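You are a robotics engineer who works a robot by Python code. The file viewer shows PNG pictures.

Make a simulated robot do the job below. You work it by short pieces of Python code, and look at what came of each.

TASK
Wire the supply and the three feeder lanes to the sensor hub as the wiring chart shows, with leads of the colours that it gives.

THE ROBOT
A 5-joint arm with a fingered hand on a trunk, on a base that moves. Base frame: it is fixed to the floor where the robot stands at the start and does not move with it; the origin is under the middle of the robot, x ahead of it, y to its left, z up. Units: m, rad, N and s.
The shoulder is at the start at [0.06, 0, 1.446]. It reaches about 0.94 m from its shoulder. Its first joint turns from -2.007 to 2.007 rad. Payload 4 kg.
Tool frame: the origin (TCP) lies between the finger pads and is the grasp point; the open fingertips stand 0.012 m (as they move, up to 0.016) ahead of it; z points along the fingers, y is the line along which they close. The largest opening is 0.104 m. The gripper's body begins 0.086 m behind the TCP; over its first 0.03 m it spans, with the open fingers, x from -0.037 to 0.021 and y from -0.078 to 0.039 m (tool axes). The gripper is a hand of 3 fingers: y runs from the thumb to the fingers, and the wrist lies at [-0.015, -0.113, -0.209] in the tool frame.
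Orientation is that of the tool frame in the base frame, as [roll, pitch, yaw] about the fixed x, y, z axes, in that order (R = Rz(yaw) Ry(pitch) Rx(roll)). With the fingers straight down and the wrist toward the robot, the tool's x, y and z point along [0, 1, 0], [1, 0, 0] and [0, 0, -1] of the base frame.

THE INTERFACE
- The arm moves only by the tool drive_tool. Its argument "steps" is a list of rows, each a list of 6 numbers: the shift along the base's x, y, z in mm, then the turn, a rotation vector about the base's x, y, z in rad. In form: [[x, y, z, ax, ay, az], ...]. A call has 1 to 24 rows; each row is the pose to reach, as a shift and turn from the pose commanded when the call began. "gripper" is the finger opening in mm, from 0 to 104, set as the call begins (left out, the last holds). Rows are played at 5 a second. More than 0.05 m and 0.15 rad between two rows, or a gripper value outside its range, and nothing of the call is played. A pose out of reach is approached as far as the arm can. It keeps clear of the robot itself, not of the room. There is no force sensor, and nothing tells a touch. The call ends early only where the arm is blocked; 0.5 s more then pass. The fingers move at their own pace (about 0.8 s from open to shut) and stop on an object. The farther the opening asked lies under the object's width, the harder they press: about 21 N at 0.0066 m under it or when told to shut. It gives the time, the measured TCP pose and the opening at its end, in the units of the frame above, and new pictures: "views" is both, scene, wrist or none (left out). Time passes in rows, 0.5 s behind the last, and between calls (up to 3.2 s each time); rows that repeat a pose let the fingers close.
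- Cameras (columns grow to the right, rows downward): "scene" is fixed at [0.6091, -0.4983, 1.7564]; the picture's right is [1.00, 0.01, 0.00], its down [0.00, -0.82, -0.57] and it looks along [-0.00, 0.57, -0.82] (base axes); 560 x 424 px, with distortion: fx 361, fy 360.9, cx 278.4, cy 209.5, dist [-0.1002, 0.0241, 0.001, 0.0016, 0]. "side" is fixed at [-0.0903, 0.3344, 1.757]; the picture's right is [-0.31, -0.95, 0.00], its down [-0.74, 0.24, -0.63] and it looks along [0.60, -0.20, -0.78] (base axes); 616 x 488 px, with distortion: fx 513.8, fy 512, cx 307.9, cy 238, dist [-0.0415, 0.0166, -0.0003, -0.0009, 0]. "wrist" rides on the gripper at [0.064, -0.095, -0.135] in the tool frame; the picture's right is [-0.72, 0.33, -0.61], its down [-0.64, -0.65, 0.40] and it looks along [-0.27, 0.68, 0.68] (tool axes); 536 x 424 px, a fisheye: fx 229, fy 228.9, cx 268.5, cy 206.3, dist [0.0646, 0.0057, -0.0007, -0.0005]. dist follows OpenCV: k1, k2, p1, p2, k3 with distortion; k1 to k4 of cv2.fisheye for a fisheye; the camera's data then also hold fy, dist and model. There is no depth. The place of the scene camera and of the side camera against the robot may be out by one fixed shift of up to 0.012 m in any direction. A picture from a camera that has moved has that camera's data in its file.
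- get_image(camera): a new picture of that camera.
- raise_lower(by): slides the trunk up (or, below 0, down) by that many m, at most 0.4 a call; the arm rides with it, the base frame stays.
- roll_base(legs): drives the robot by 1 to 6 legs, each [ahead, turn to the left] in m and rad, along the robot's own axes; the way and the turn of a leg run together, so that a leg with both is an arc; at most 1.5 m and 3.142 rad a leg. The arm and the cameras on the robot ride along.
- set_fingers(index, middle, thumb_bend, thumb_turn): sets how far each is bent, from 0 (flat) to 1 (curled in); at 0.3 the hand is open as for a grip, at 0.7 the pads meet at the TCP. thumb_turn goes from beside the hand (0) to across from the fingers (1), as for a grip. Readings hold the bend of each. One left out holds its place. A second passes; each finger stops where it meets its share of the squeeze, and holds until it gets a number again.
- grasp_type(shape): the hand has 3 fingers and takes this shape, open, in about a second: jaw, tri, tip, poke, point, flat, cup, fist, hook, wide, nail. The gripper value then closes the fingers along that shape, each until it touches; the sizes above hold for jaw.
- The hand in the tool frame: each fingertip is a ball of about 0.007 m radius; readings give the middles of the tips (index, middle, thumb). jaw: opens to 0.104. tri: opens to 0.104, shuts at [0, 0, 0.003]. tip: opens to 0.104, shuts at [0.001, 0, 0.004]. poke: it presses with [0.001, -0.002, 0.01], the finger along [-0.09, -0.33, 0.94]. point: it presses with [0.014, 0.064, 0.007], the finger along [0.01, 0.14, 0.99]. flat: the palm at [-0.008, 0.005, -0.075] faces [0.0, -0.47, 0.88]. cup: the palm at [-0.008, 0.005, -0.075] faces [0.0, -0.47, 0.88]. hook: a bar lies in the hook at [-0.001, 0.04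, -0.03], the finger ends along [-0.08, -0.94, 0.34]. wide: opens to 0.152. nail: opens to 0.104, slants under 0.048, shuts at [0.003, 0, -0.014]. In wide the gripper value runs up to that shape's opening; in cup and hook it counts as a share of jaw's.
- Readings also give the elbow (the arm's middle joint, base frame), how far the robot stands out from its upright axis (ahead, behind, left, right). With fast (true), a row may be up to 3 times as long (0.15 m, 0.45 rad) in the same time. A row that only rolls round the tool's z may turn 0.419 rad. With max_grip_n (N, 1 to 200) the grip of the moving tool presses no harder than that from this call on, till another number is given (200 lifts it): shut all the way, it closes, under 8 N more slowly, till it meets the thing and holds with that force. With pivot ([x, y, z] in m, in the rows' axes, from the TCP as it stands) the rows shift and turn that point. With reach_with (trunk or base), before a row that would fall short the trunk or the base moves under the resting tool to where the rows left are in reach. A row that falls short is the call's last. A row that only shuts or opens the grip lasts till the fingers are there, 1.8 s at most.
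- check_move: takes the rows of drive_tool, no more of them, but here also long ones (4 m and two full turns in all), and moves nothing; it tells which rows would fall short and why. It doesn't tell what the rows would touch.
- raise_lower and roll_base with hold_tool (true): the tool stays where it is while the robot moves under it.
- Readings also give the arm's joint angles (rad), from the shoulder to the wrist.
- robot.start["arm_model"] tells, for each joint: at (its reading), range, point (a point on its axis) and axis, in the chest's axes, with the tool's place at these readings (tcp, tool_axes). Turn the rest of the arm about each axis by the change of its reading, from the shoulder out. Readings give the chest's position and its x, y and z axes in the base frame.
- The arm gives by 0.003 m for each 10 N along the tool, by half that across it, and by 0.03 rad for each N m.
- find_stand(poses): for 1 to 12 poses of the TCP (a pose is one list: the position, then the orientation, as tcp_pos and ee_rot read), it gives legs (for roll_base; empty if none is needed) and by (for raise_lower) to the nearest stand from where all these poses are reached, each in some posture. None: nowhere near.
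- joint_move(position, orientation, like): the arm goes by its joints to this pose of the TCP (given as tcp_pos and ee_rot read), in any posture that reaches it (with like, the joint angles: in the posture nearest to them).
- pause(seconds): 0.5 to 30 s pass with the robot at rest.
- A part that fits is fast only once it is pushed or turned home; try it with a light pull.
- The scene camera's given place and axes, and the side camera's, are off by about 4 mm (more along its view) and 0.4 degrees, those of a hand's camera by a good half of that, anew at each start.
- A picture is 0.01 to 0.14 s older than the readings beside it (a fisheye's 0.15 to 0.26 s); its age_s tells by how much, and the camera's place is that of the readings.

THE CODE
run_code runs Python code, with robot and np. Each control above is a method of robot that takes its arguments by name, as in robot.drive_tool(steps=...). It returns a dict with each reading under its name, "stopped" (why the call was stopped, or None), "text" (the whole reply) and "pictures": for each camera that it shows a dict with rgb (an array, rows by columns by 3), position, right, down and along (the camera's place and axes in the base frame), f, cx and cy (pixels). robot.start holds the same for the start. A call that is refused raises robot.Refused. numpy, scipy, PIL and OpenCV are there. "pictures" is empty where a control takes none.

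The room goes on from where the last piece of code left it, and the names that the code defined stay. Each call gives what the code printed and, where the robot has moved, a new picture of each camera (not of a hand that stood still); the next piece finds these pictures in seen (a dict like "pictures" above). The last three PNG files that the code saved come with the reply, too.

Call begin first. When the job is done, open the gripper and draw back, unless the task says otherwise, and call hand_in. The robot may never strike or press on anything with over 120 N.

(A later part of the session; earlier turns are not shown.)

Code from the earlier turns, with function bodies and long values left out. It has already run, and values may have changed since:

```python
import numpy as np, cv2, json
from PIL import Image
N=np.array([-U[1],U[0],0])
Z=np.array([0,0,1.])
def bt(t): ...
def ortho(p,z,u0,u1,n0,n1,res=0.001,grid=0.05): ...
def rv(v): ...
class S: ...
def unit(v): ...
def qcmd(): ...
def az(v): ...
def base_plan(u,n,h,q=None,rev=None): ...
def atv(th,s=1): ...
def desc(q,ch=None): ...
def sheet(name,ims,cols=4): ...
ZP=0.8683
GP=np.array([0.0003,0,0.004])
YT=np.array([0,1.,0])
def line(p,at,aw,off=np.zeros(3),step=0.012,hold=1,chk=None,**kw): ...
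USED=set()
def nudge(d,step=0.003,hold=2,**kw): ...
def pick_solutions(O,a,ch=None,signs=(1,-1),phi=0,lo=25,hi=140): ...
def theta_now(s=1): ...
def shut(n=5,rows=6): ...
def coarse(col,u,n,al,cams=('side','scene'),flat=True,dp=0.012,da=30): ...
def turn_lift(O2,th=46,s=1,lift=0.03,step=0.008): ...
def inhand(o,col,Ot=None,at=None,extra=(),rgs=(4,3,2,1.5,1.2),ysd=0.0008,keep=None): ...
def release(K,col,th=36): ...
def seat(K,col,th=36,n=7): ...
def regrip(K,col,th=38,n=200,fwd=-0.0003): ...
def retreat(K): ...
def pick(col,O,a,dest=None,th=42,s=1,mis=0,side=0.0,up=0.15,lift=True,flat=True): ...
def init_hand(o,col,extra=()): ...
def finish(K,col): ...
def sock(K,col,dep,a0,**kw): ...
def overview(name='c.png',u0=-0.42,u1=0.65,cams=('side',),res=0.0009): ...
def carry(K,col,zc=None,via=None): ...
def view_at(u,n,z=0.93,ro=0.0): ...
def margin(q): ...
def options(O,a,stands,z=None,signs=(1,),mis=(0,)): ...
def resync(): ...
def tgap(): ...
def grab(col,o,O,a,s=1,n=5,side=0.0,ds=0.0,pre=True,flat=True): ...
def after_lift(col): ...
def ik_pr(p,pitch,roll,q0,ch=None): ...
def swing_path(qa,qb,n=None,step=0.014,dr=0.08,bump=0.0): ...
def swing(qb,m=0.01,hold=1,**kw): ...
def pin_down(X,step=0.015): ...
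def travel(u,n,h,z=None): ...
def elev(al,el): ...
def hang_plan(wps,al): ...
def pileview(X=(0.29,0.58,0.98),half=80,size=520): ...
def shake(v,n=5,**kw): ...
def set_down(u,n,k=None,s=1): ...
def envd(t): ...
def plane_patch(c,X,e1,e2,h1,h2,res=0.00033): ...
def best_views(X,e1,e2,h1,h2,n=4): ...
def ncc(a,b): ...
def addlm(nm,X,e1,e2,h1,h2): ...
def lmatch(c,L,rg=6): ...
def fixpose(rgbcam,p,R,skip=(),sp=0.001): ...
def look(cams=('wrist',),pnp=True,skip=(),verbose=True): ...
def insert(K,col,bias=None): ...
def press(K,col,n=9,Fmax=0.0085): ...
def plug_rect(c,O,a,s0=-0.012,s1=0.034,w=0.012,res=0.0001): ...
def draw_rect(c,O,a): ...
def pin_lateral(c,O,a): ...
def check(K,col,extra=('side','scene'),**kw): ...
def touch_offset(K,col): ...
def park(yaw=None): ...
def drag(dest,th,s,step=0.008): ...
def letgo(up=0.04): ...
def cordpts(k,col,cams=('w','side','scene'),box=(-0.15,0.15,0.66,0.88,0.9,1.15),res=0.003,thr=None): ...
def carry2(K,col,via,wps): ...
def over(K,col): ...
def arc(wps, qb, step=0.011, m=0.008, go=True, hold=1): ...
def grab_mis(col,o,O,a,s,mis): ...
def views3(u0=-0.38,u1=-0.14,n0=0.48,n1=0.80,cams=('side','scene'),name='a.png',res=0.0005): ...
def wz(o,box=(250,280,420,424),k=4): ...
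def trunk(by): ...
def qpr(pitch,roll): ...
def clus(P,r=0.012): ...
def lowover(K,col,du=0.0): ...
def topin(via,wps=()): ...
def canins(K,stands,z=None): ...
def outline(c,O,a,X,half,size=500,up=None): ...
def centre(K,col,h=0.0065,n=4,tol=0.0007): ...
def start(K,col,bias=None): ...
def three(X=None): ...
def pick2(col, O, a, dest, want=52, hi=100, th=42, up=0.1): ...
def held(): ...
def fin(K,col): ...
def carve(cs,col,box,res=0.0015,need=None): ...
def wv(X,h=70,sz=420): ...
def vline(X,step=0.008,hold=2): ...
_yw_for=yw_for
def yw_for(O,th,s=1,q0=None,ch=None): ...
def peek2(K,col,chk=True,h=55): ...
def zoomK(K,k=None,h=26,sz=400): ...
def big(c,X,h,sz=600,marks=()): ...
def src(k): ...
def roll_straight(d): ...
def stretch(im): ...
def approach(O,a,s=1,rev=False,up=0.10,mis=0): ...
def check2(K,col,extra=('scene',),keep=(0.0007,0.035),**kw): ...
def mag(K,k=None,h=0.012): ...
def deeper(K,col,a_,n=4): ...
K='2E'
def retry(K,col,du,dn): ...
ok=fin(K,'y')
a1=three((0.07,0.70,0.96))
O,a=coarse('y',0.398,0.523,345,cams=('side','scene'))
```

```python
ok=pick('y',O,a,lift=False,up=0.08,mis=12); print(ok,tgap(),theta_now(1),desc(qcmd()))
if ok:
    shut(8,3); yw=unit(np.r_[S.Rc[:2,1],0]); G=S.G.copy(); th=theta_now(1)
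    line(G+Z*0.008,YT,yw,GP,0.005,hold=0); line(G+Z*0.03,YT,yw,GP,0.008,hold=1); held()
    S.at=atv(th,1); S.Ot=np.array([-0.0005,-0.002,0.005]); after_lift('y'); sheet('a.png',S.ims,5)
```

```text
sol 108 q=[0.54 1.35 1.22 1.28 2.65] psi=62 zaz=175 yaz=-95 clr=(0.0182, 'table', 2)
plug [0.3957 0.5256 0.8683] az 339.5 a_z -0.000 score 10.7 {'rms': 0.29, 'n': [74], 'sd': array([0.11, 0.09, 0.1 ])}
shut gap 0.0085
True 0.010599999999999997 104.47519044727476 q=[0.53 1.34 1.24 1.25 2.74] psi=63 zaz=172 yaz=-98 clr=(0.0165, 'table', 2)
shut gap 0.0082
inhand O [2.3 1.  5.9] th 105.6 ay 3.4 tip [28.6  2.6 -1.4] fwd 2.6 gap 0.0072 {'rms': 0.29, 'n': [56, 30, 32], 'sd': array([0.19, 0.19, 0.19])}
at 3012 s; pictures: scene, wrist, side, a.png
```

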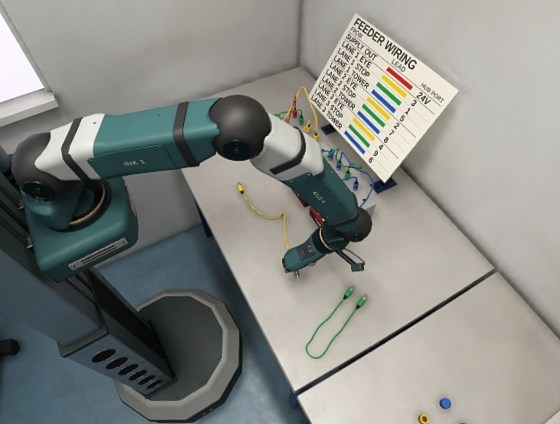

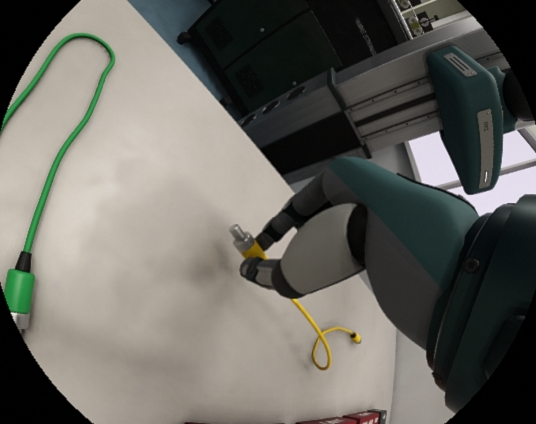

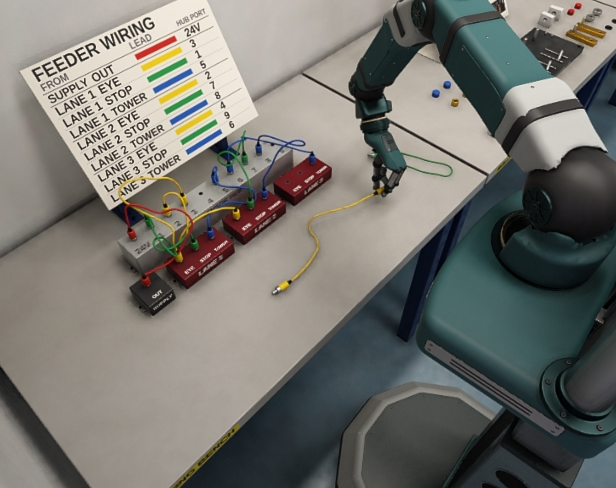

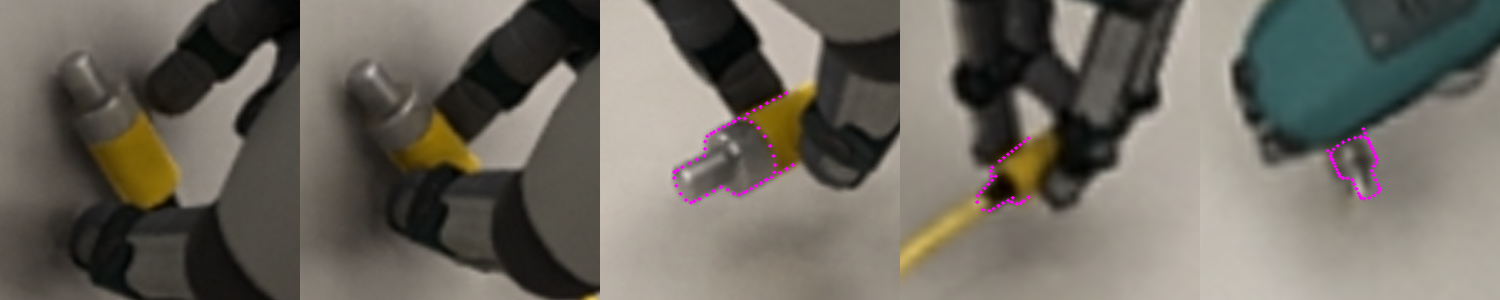

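```python
Gd=bt([0.315,0.60,ZP+0.0008]); q0,e=ik_pr(Gd,2.45,-0.3,np.array([0.3,1.1,2.0,-0.6,-0.3])); yw,a2,qd=_yw_for(Gd,105,1,q0,None); print(az(a2),desc(qd))
arc([(0.415,0.55,0.925,0.2),(0.41,0.585,0.935,0.5),(0.365,0.60,0.925,0.8),(0.315,0.60,0.90,1)],qd,step=0.008,m=0.015); held()
k=look(('wrist','side','scene')); inhand(k,'y',extra=('side','scene'),rgs=(5,4,3,2,1.5)); sheet('a.png',wv((0.29,0.57,0.88),90),3)
```

```text
-174.84717228017712 q=[ 0.3   1.11  2.02 -0.69 -0.42] psi=76 zaz=5 yaz=95 clr=(0.0154, 'lanes', 4)
arc 44 (0.0256, 'lanes', 2) margin 0.33
pnp 8 bad [] true-cmd [ 0.1 -0.6 -1.1]
inhand O [ 3.4 -1.1  4.2] th 113.0 ay 3.4 tip [28.5  0.5 -6.5] fwd 1.4 gap 0.0069 {'rms': 0.22, 'n': [47, 51, 50], 'sd': array([0.28, 0.24, 0.31])}
at 3023 s; pictures: scene, wrist, side, a.png
```

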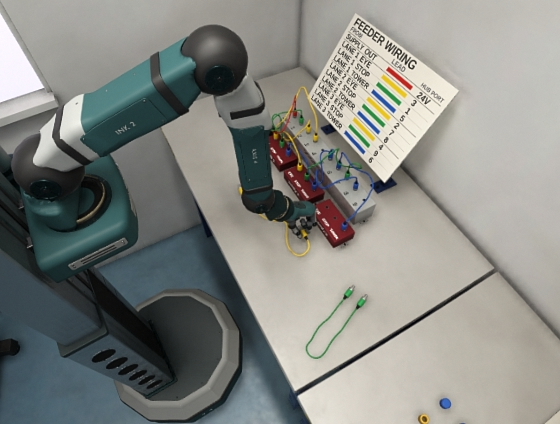

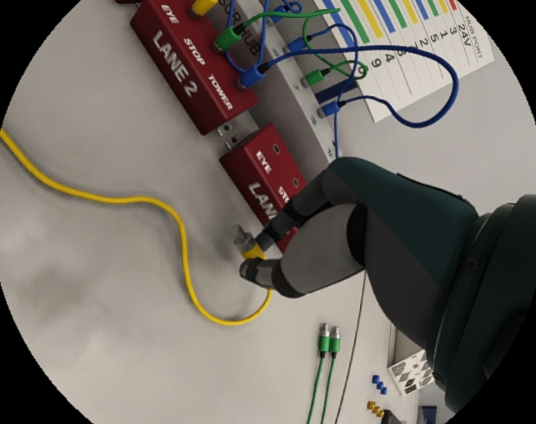

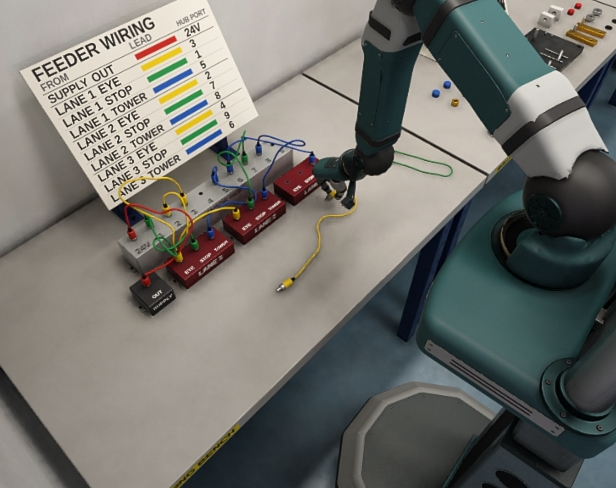

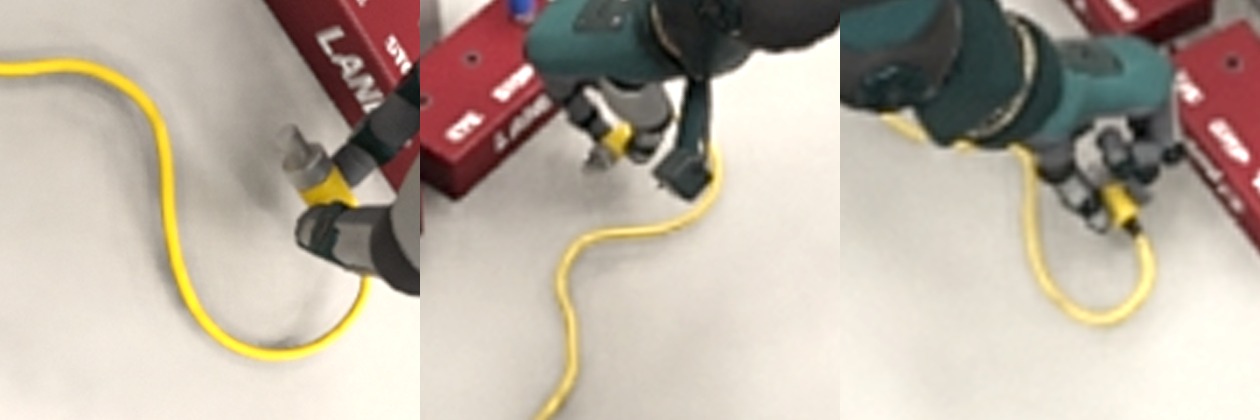

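```python
set_down(0.29,0.60,k); drag((0.275,0.60),95,1); letgo(0.05)
k=look(('wrist','side','scene')); S.w=k['w'];S.side=k['side'];S.scene=k['scene']
Image.fromarray(np.hstack([ortho(k[c],ZP,0.03,0.40,0.46,0.68,0.0006) for c in ('w','side')])).save('a.png')
```

```text
pnp 11 bad [] true-cmd [ 0.2 -0.8 -0.5]
at 3032 s; pictures: scene, wrist, side, a.png
```

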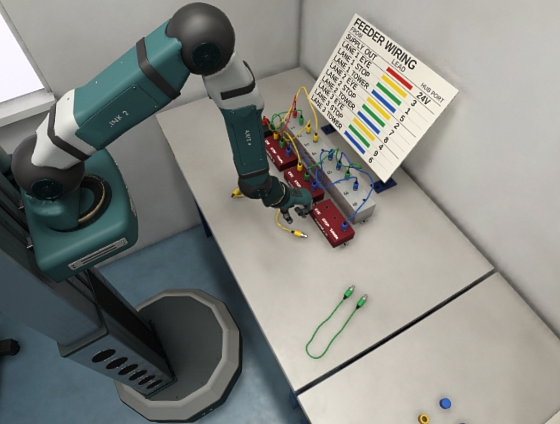

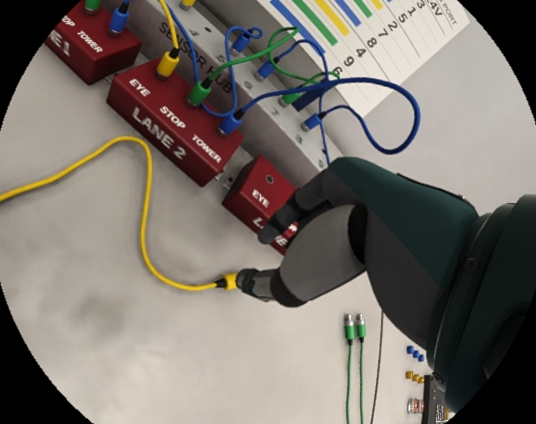

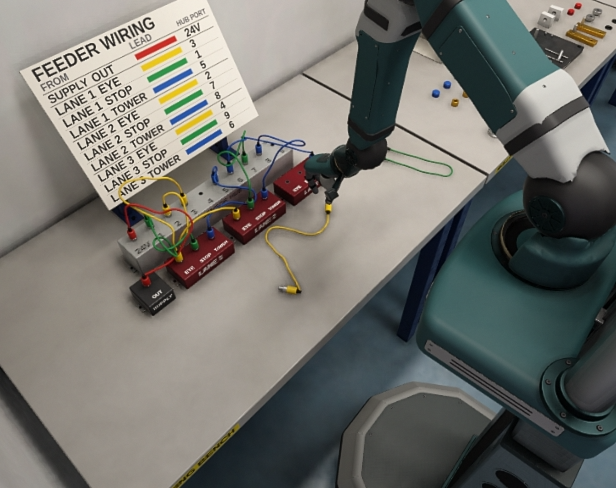

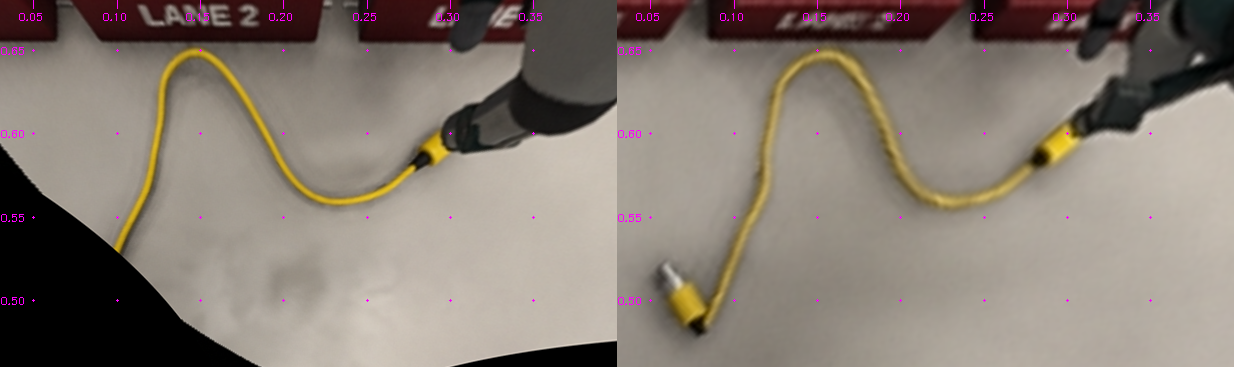

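```python
line(S.pc+S.Rc@GP+Z*0.04-N*0.03,YT,unit(np.r_[S.Rc[:2,1],0]),GP,0.012,hold=1)
k=look(('wrist','side','scene')); S.w=k['w'];S.side=k['side'];S.scene=k['scene']
O,a=coarse('y',0.295,0.592,38,cams=('side','scene','w'))
for m in (0,-10,-20,-30):
    for s,th,q,yw in pick_solutions(O,rv(Z*np.radians(m))@a,signs=(1,-1),hi=142): print(m,s,round(th),desc(q),round(margin(q),2))
```

```text
pnp 16 bad [] true-cmd [-0.1 -1.2 -1.7]
coarse [0.2934 0.5932 0.8682] az 39 a_z 0.00 score 20.0 {'rms': 0.3, 'n': [76, 64, 82], 'sd': array([0.16, 0.08, 0.21])}
0 -1 35 q=[ 0.2   1.36  2.09 -1.4  -1.17] psi=82 zaz=39 yaz=129 clr=(0.01, 'table', 2) 0.48
-10 -1 53 q=[ 0.22  1.2   2.11 -1.05 -0.9 ] psi=81 zaz=29 yaz=119 clr=(0.015, 'table', 2) 0.46
-20 1 119 q=[0.3  1.53 0.85 1.56 2.4 ] psi=77 zaz=-161 yaz=-71 clr=(0.0081, 'lanes', 7) 0.45
-20 -1 65 q=[ 0.24  1.14  2.08 -0.85 -0.67] psi=80 zaz=19 yaz=109 clr=(0.0172, 'table', 2) 0.48
-30 1 107 q=[0.27 1.42 1.04 1.38 2.67] psi=78 zaz=-171 yaz=-81 clr=(0.0139, 'lanes', 7) 0.34
-30 -1 74 q=[ 0.26  1.11  2.06 -0.73 -0.46] psi=79 zaz=9 yaz=99 clr=(0.0184, 'table', 2) 0.5
at 3034 s; pictures: scene, wrist, side
```

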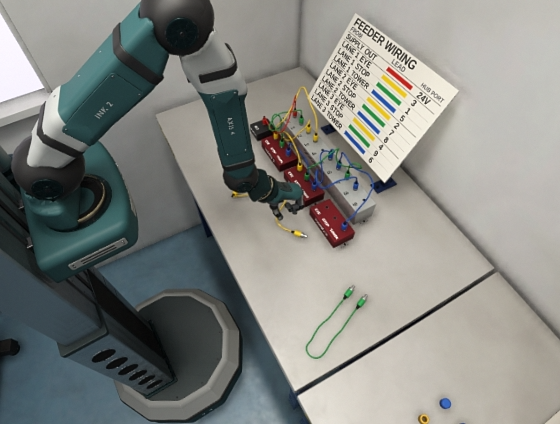

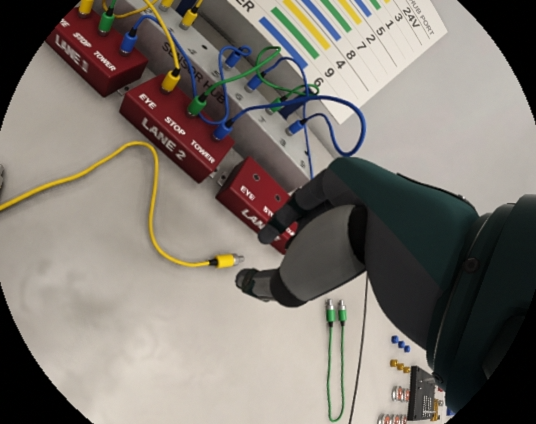

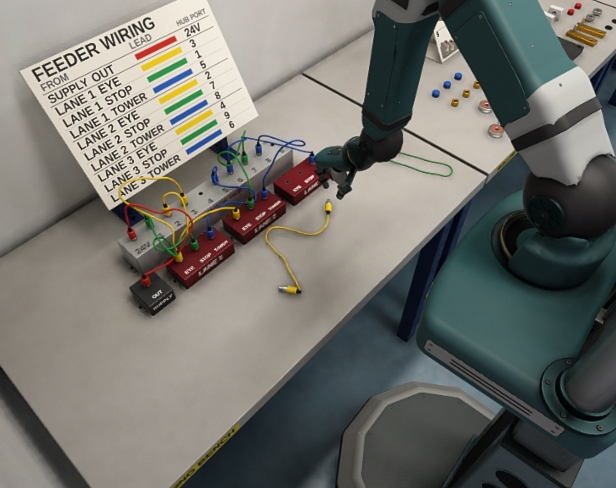

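```python
ok=pick('y',O,a,s=-1,mis=-18,lift=False,up=0.06); print(ok,tgap(),theta_now(-1))
if ok:
    G,a2,yw2=drag((0.36,0.565),75,-1); print(az(a2)); G,a2,yw2=drag((0.455,0.528),62,-1); print(az(a2)); letgo(0.06)
    park(-0.45); overview(cams=('side','scene'),u0=-0.1)
```

```text
sol 63 q=[ 0.24  1.15  2.09 -0.88 -0.71] psi=80 zaz=21 yaz=111 clr=(0.0169, 'table', 2)
pnp 6 bad [] true-cmd [ 0.8 -0.6 -0.4]
plug [0.2931 0.5932 0.8683] az 39.5 a_z 0.000 score 9.9 {'rms': 0.24, 'n': [76], 'sd': array([0.19, 0.07, 0.1 ])}
shut gap 0.0103
True 0.010799999999999999 62.62659393263934
-1.3535877021602203
0.5832164495693768
at 3060 s; pictures: scene, wrist, side, a.png, c.png
```

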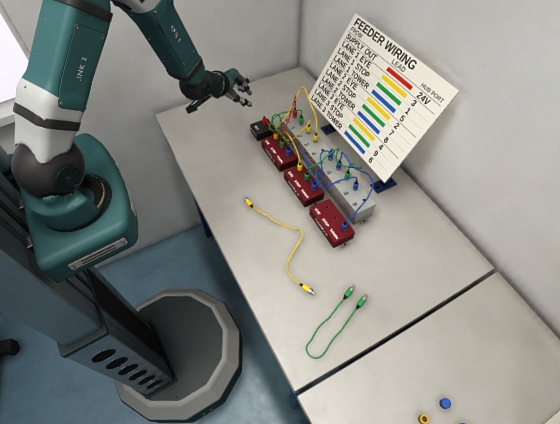

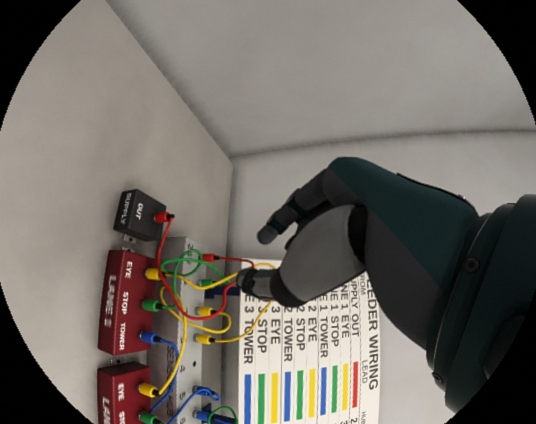

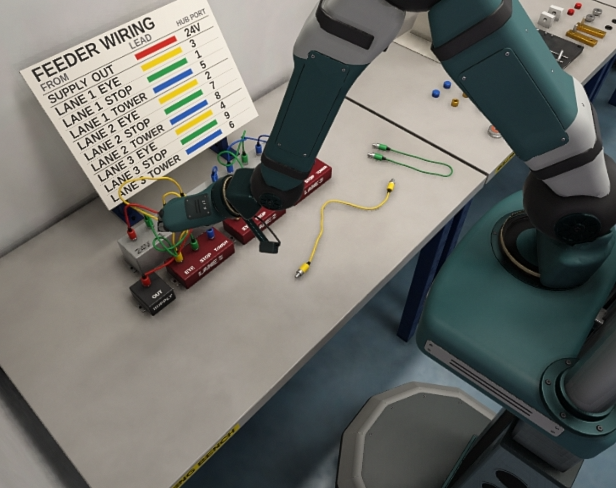

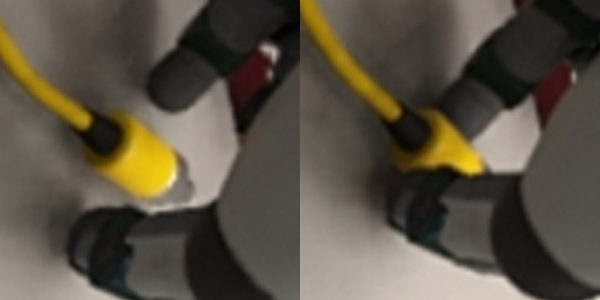

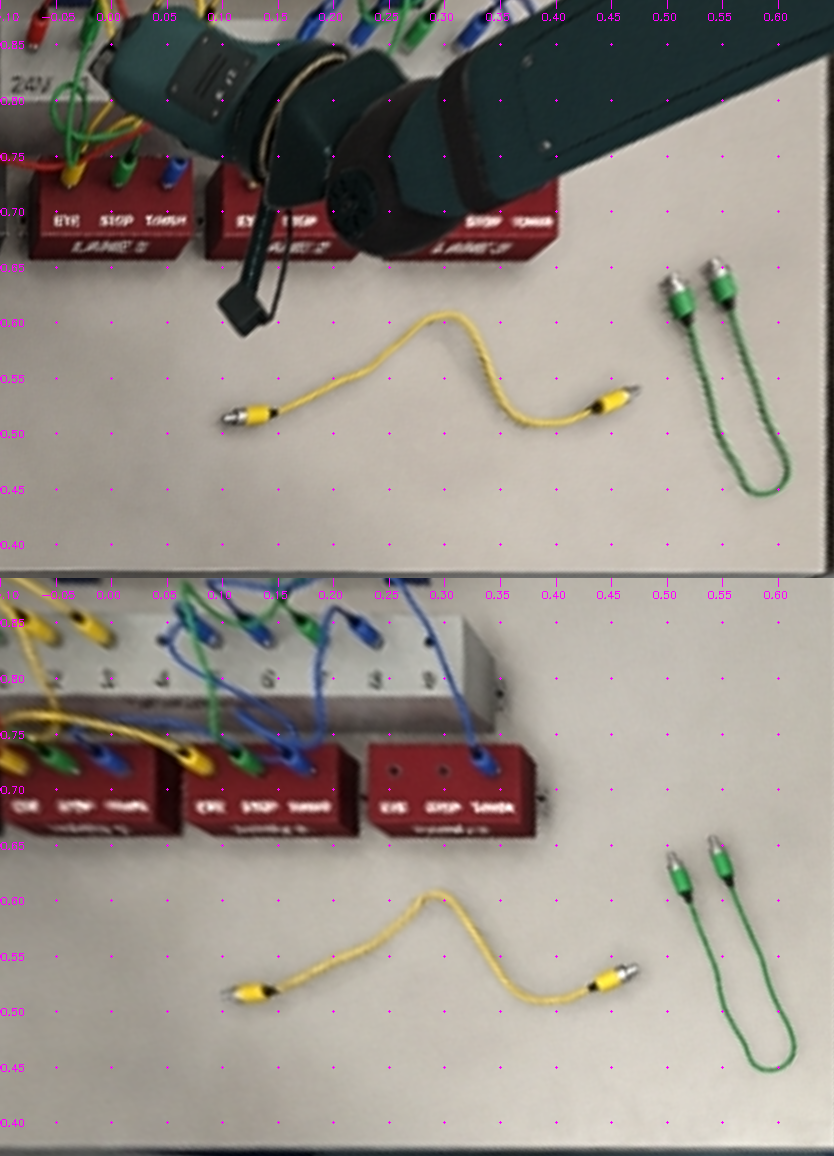

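```python
O,a=coarse('y',0.45,0.53,25); print(base_plan(0.40,0.06,90))
travel(0.40,0.06,90); park(-0.6); overview(cams=('side','scene'),u0=-0.1)
for m in (0,-10,-15,-20):
    for s,th,q,yw in pick_solutions(O,rv(Z*np.radians(m))@a,signs=(1,),hi=142): print(m,s,round(th),desc(q),round(margin(q),2))
```

```text
coarse [0.4481 0.5287 0.8683] az 24 a_z -0.00 score 10.8 {'rms': 0.28, 'n': [68, 68], 'sd': array([0.18, 0.16, 0.23])}
((0.0787, 'bench2', 1), [[0.0, -1.7055257716643126], [0.19770735097337094, 0.0], [0.0, 1.6420058498866374]])
base (0.0914, 'wall', 4) [[0.0, 1.437], [-0.198, 0.0], [0.0, -1.5]]
stand [ 0.403  0.06  89.833] None (array([-1.5, -3.1, -1. ]), array([-0.002, -0.001, -0.003]))
resync [-1.8 -3.3 -0.4] [-3.1 -0.3 -3.5]
0 1 118 q=[0.14 1.37 1.23 1.33 2.41] psi=82 zaz=-156 yaz=-66 clr=(0.0168, 'table', 2) 0.59
-10 1 107 q=[0.12 1.29 1.37 1.18 2.68] psi=83 zaz=-166 yaz=-76 clr=(0.0185, 'table', 2) 0.32
-15 1 102 q=[0.1  1.27 1.4  1.14 2.81] psi=84 zaz=-171 yaz=-81 clr=(0.0189, 'table', 2) 0.19
-20 1 97 q=[0.09 1.26 1.42 1.11 2.94] psi=85 zaz=-176 yaz=-86 clr=(0.0192, 'table', 2) 0.07
at 3076 s; pictures: scene, wrist, side, c.png
```

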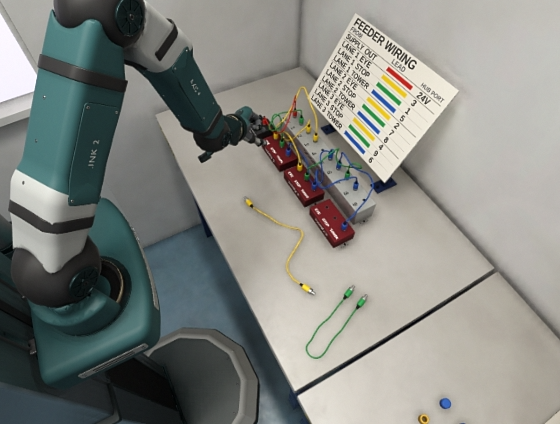

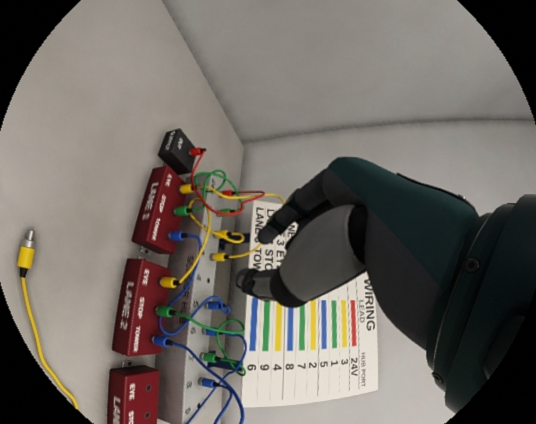

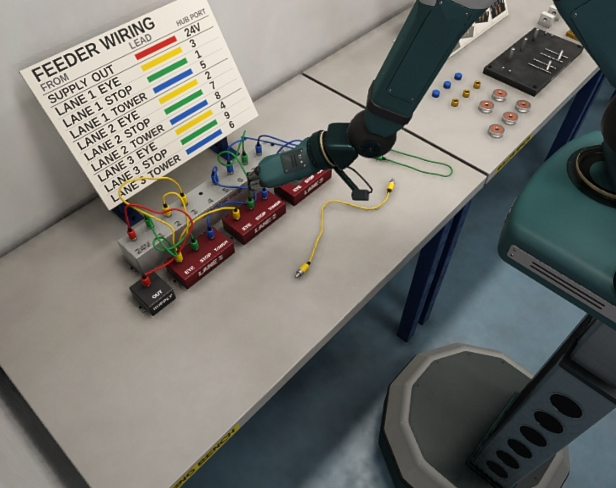

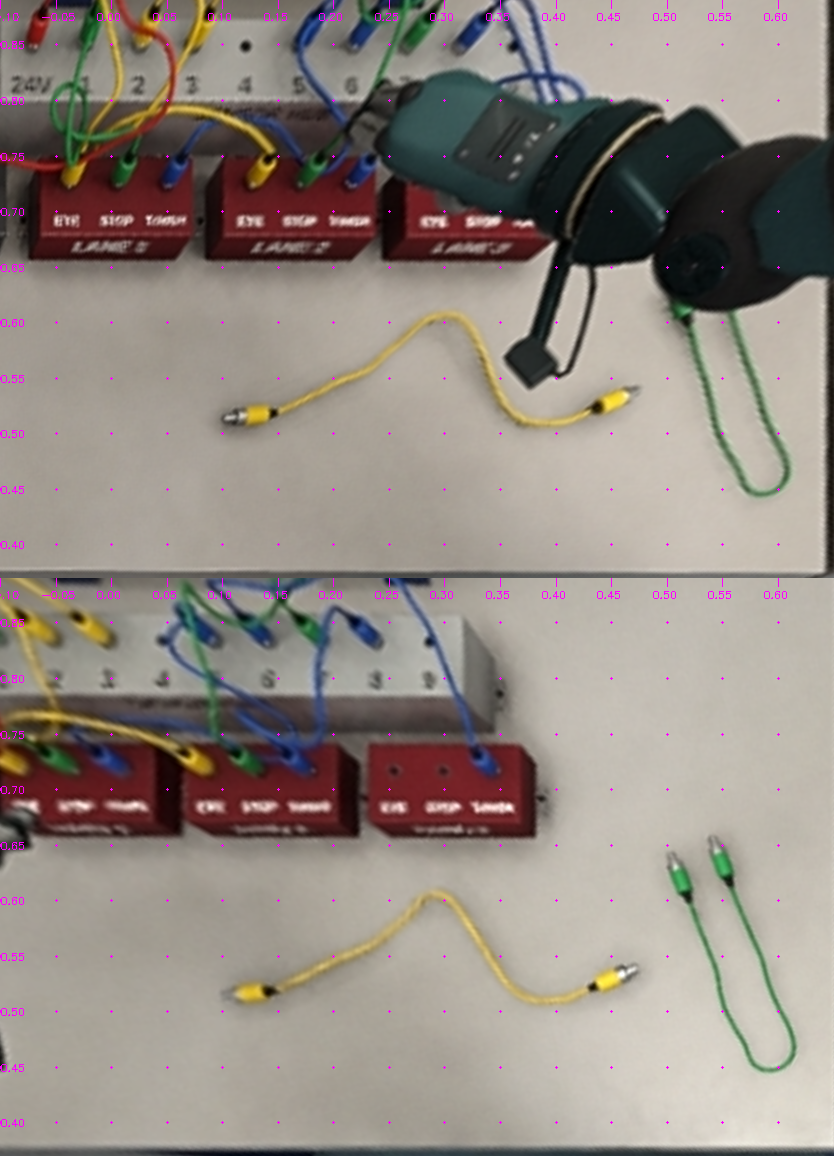

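```python
swing(np.array([0.14,0.6,2.3,-0.6,0.0]),step=0.025,dr=0.08,m=0.03,hold=0)
ok=pick('y',O,a,lift=False,up=0.08); print(ok,tgap(),theta_now(1),desc(qcmd()))
if ok:
    shut(8,3); yw=unit(np.r_[S.Rc[:2,1],0]); G=S.G.copy(); th=theta_now(1)
    line(G+Z*0.008,YT,yw,GP,0.005,hold=0); line(G+Z*0.03,YT,yw,GP,0.008,hold=1); held()
    S.at=atv(th,1); S.Ot=np.array([-0.0005,-0.002,0.005]); after_lift('y'); sheet('a.png',S.ims,5)
```

```text
sol 118 q=[0.14 1.37 1.24 1.33 2.41] psi=82 zaz=-156 yaz=-66 clr=(0.0168, 'table', 2)
plug [0.4487 0.531  0.8683] az 24.0 a_z 0.001 score 10.3 {'rms': 0.27, 'n': [77], 'sd': array([0.13, 0.07, 0.1 ])}
plug [0.4476 0.5302 0.8683] az 24.1 a_z 0.000 score 7.8 {'rms': 0.22, 'n': [49], 'sd': array([0.23, 0.14, 0.1 ])}
   off along -0.2 side 0.3 yaw 0
shut gap 0.0077
True 0.010899999999999998 118.53001904302644 q=[0.14 1.38 1.22 1.34 2.41] psi=82 zaz=-156 yaz=-66 clr=(0.0156, 'table', 2)
shut gap 0.0082
inhand O [-0.8 -1.7  7. ] th 118.3 ay -0.4 tip [23.3 -1.9 -6. ] fwd 2.1 gap 0.0065 {'rms': 0.3, 'n': [50, 56, 14], 'sd': array([0.24, 0.15, 0.21])}
at 3100 s; pictures: scene, wrist, side, a.png
```

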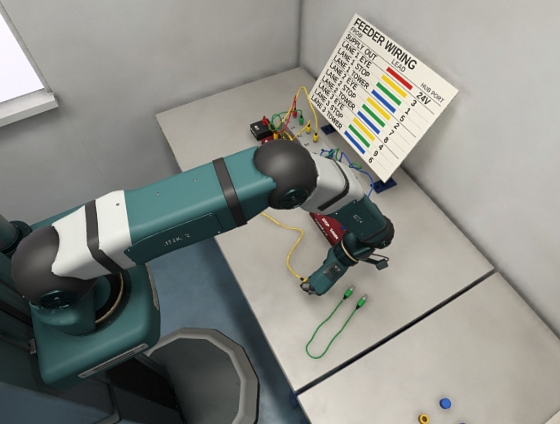

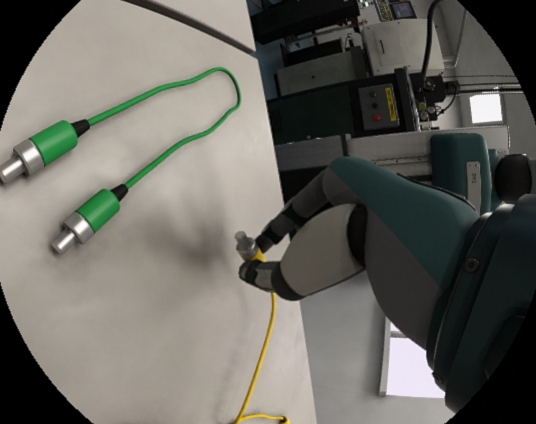

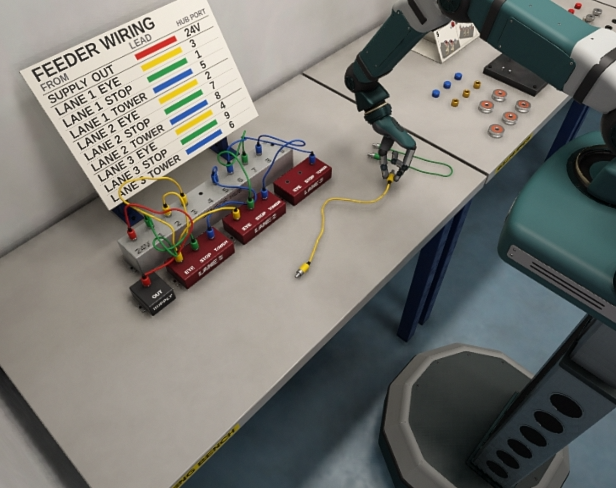

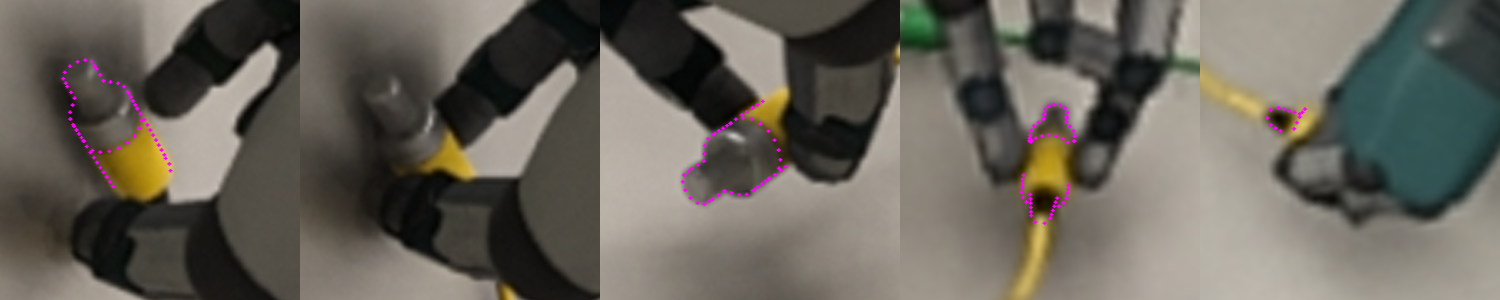

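```python
Gd=bt([0.385,0.59,ZP+0.0008]); q0,e=ik_pr(Gd,2.45,-0.6,np.array([0.0,1.1,2.0,-0.6,-0.6])); yw,a2,qd=_yw_for(Gd,118,1,q0,None); print(az(a2),desc(qd))
arc([(0.46,0.555,0.925,0.2),(0.45,0.58,0.935,0.5),(0.42,0.59,0.925,0.8),(0.385,0.59,0.90,1)],qd,step=0.008,m=0.015); held()
k=look(('wrist','side','scene')); inhand(k,'y',extra=('side','scene'),rgs=(5,4,3,2,1.5)); a1=wv((0.35,0.57,0.88),90)
set_down(0.378,0.59,k); turn_lift(bt([0.37,0.595,0]),42,1); held(); S.ims=[]; after_lift('y'); sheet('b.png',S.ims,3); sheet('a.png',a1+wv((0.33,0.57,0.88),90),3)
```

```text
-144.20419007509247 q=[-0.07  1.15  2.09 -0.88 -0.72] psi=94 zaz=36 yaz=126 clr=(0.0177, 'table', 2)
arc 46 (0.0418, 'lanes', 2) margin 0.42
pnp 8 bad ['t7'] true-cmd [ 0.1  0.8 -0.3]
inhand O [ 0.3 -2.6  5.3] th 123.0 ay -2.0 tip [23.3 -3.6 -9.6] fwd 1.5 gap 0.0092 {'rms': 0.27, 'n': [48, 50, 48], 'sd': array([0.24, 0.19, 0.24])}
lifted gap 0.0079 theta 42
pnp 14 bad [] true-cmd [-0.7  1.5 -0. ]
inhand O [-1.4 -2.8  2. ] th 46.2 ay -3.2 tip [18.4 -4.3 20.9] fwd 0.3 gap 0.0079 {'rms': 0.34, 'n': [46, 48, 54], 'sd': array([0.25, 0.14, 0.32])}
at 3126 s; pictures: scene, wrist, side, b.png, a.png
```

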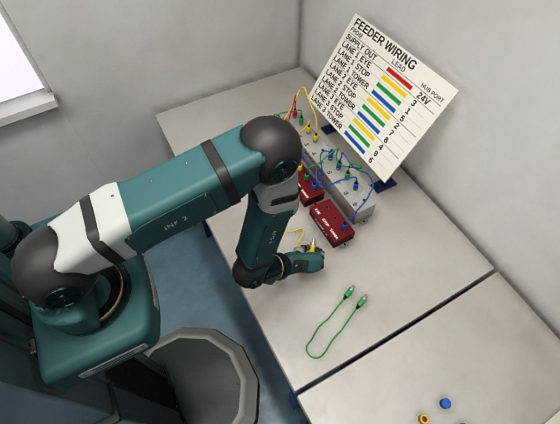

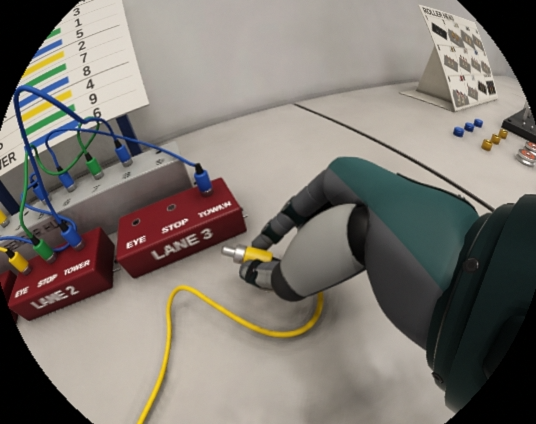

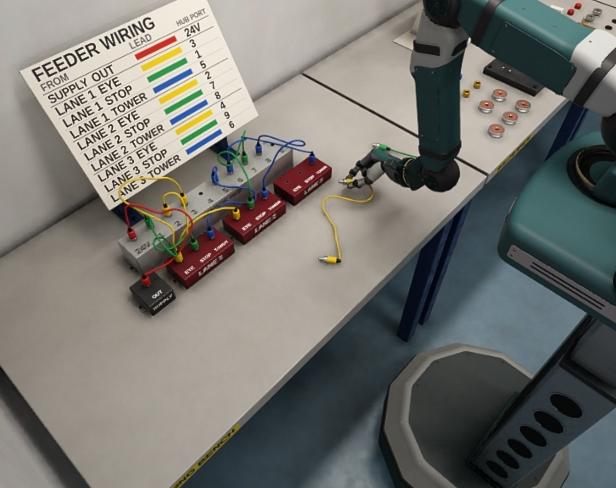

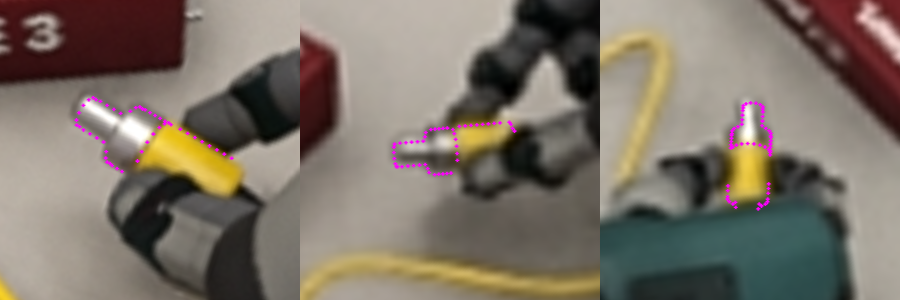

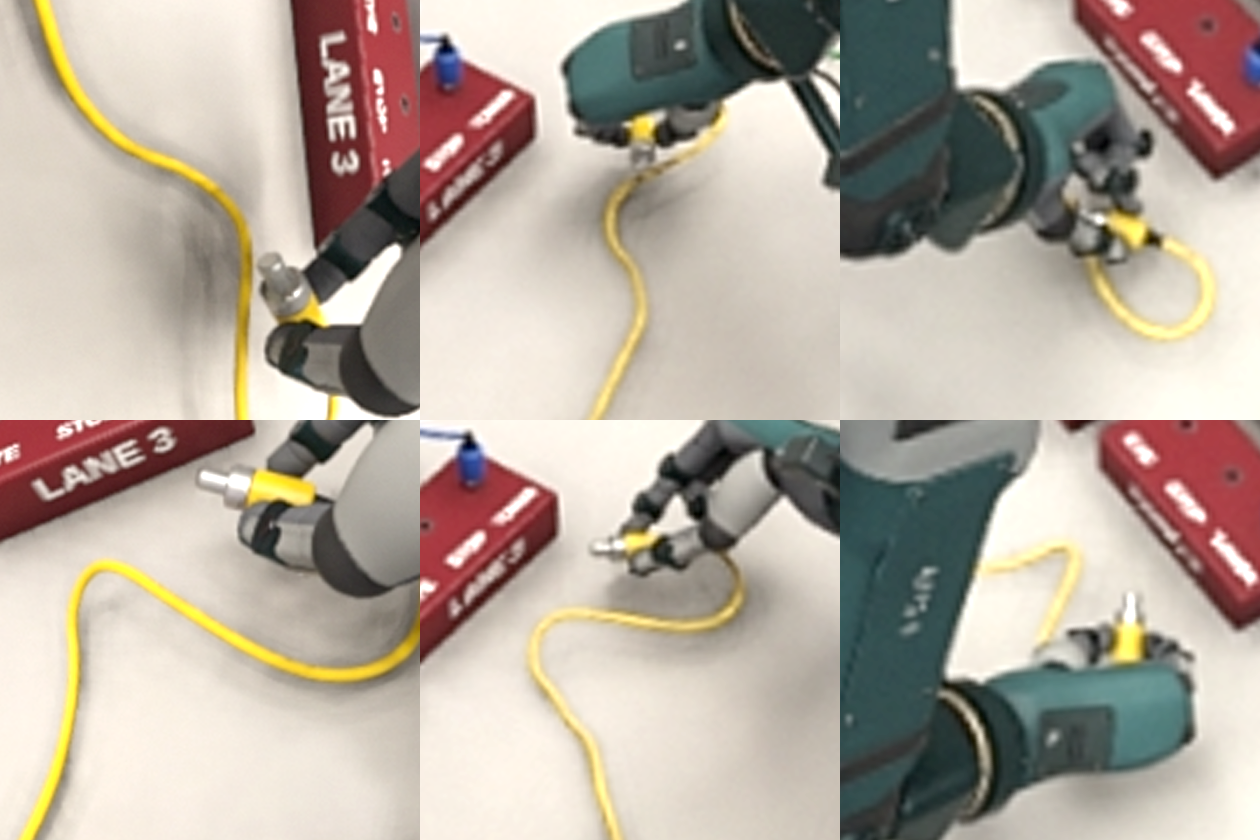

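```python
K='3E'; S.K=K; topin((0.335,0.615,0.95),[(0.295,0.63,0.92)]); lowover(K,'y',du=0.005); sheet('b.png',three((0.25,0.69,0.96)),3); sheet('c.png',mag(K,S.k),4)
```

```text
q=[-0.19  0.95  2.25 -1.08 -1.  ] psi=101 zaz=56 yaz=143 clr=(0.0905, 'lanes', 2)
pnp 14 bad [] true-cmd [-0.9  1.2  0.4]
inhand O [-1.1 -2.8  2.6] th 50.9 ay -2.7 tip [20.2 -4.1 19.9] fwd 0.5 gap 0.008 {'rms': 0.34, 'n': [49, 0, 37], 'sd': array([0.27, 0.19, 0.15])}
  lat -0.1 q 1.64 tip-socket [  2.7 -50.3   9.8] axis [-0.055 -0.064 -0.996]
pnp 11 bad [] true-cmd [-0.8  0.9  0.9]
inhand O [-1.5 -2.8  2.7] th 50.1 ay -2.2 tip [19.5 -3.8 20.3] fwd -0.3 gap 0.0064 {'rms': 0.2, 'n': [28, 0, 27], 'sd': array([0.22, 0.16, 0.14])}
  lat 0.6 q 1.53 tip-socket [1.1 0.4 7.4] axis [ 0.023  0.018 -1.   ]
at 3143 s; pictures: scene, wrist, side, a.png, b.png, c.png
```

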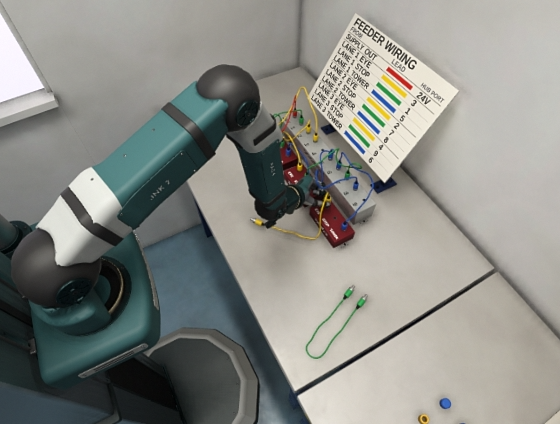

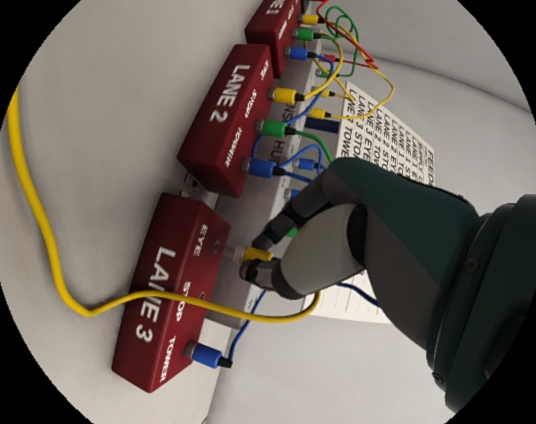

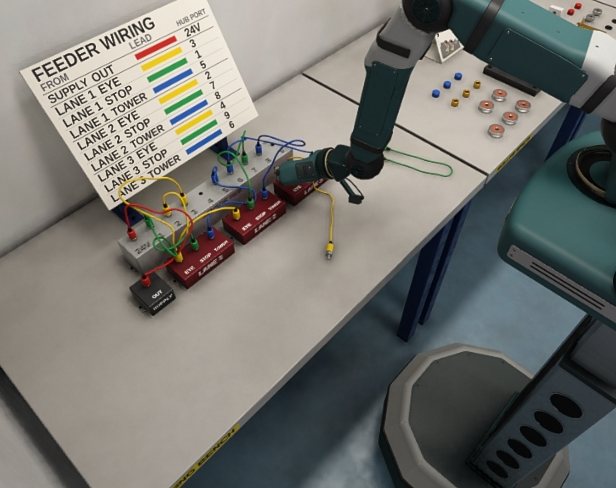

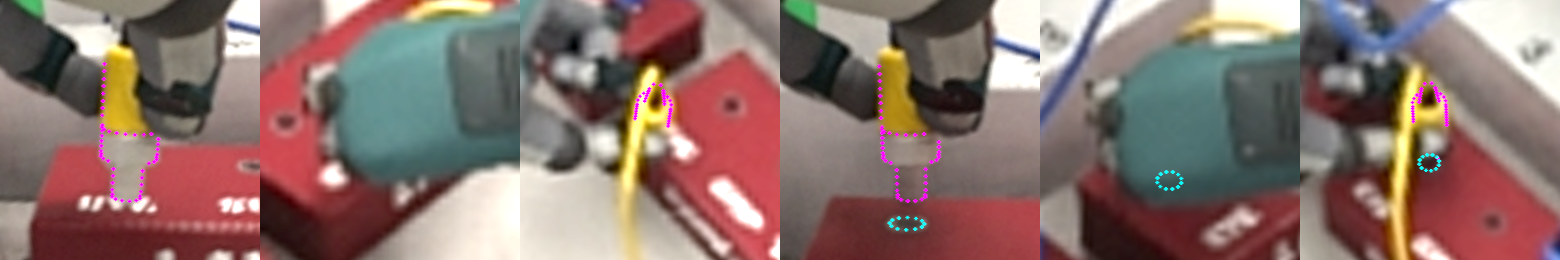

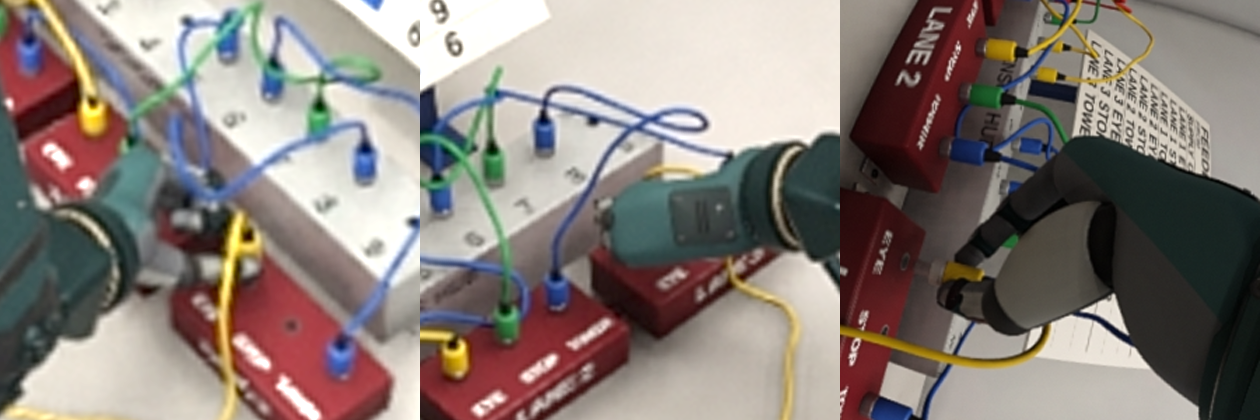

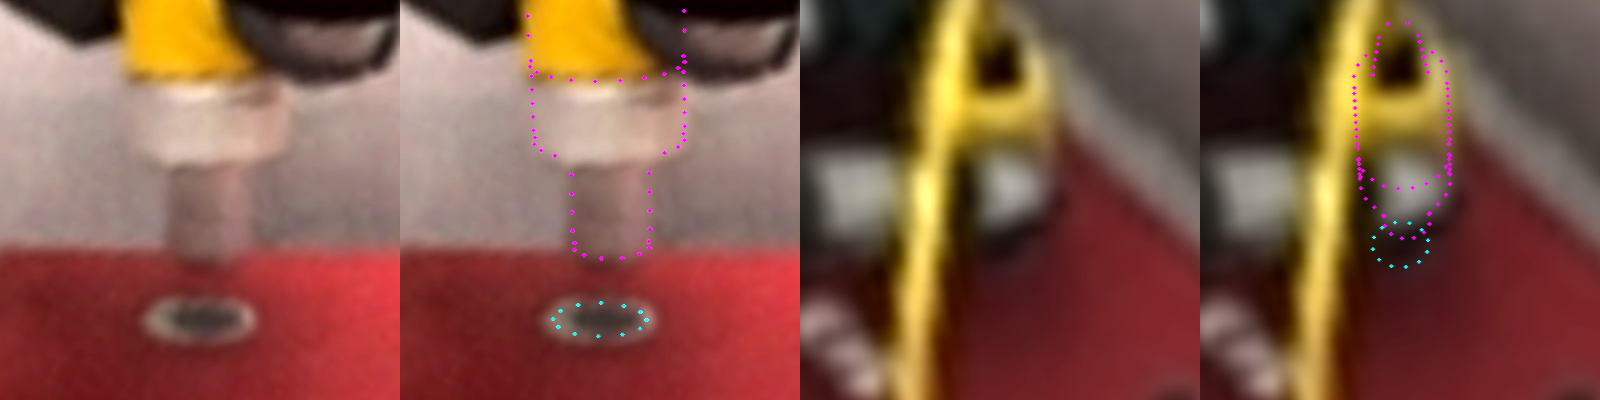

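```python
ok=start(K,'y'); print(ok,S.dep)
sheet('b.png',S.ims[-5:],6); sheet('a.png',mag(K,S.k),4)
```

```text
pnp 11 bad [] true-cmd [-1.1  1.   0.6]
inhand O [-1.6 -2.8  2.7] th 49.4 ay -2.2 tip [19.2 -3.8 20.5] fwd -0.3 gap 0.0064 {'rms': 0.2, 'n': [27, 0, 27], 'sd': array([0.18, 0.14, 0.12])}
  lat 0.3 q 1.58 tip-socket [-0.5  0.5  6.2] axis [ 0.018  0.029 -0.999]
 dep 0.5 lean -1,-4 give 1.2 pnp 11 al -3.7 fw -0.7 gap 8
 dep 1.8 lean 0,-1 give 1.4 pnp 11 al -3.0 fw -0.1 gap 7
 dep 2.5 lean -1,-1 give 1.6 pnp 11 al -3.6 fw -0.4 gap 8
 dep 3.7 lean -1,-1 give 1.8 pnp 11 al -4.6 fw -0.7 gap 7
   kinematic depth 3.6
True 0.003707009769589563
at 3159 s; pictures: scene, wrist, side, b.png, a.png
```

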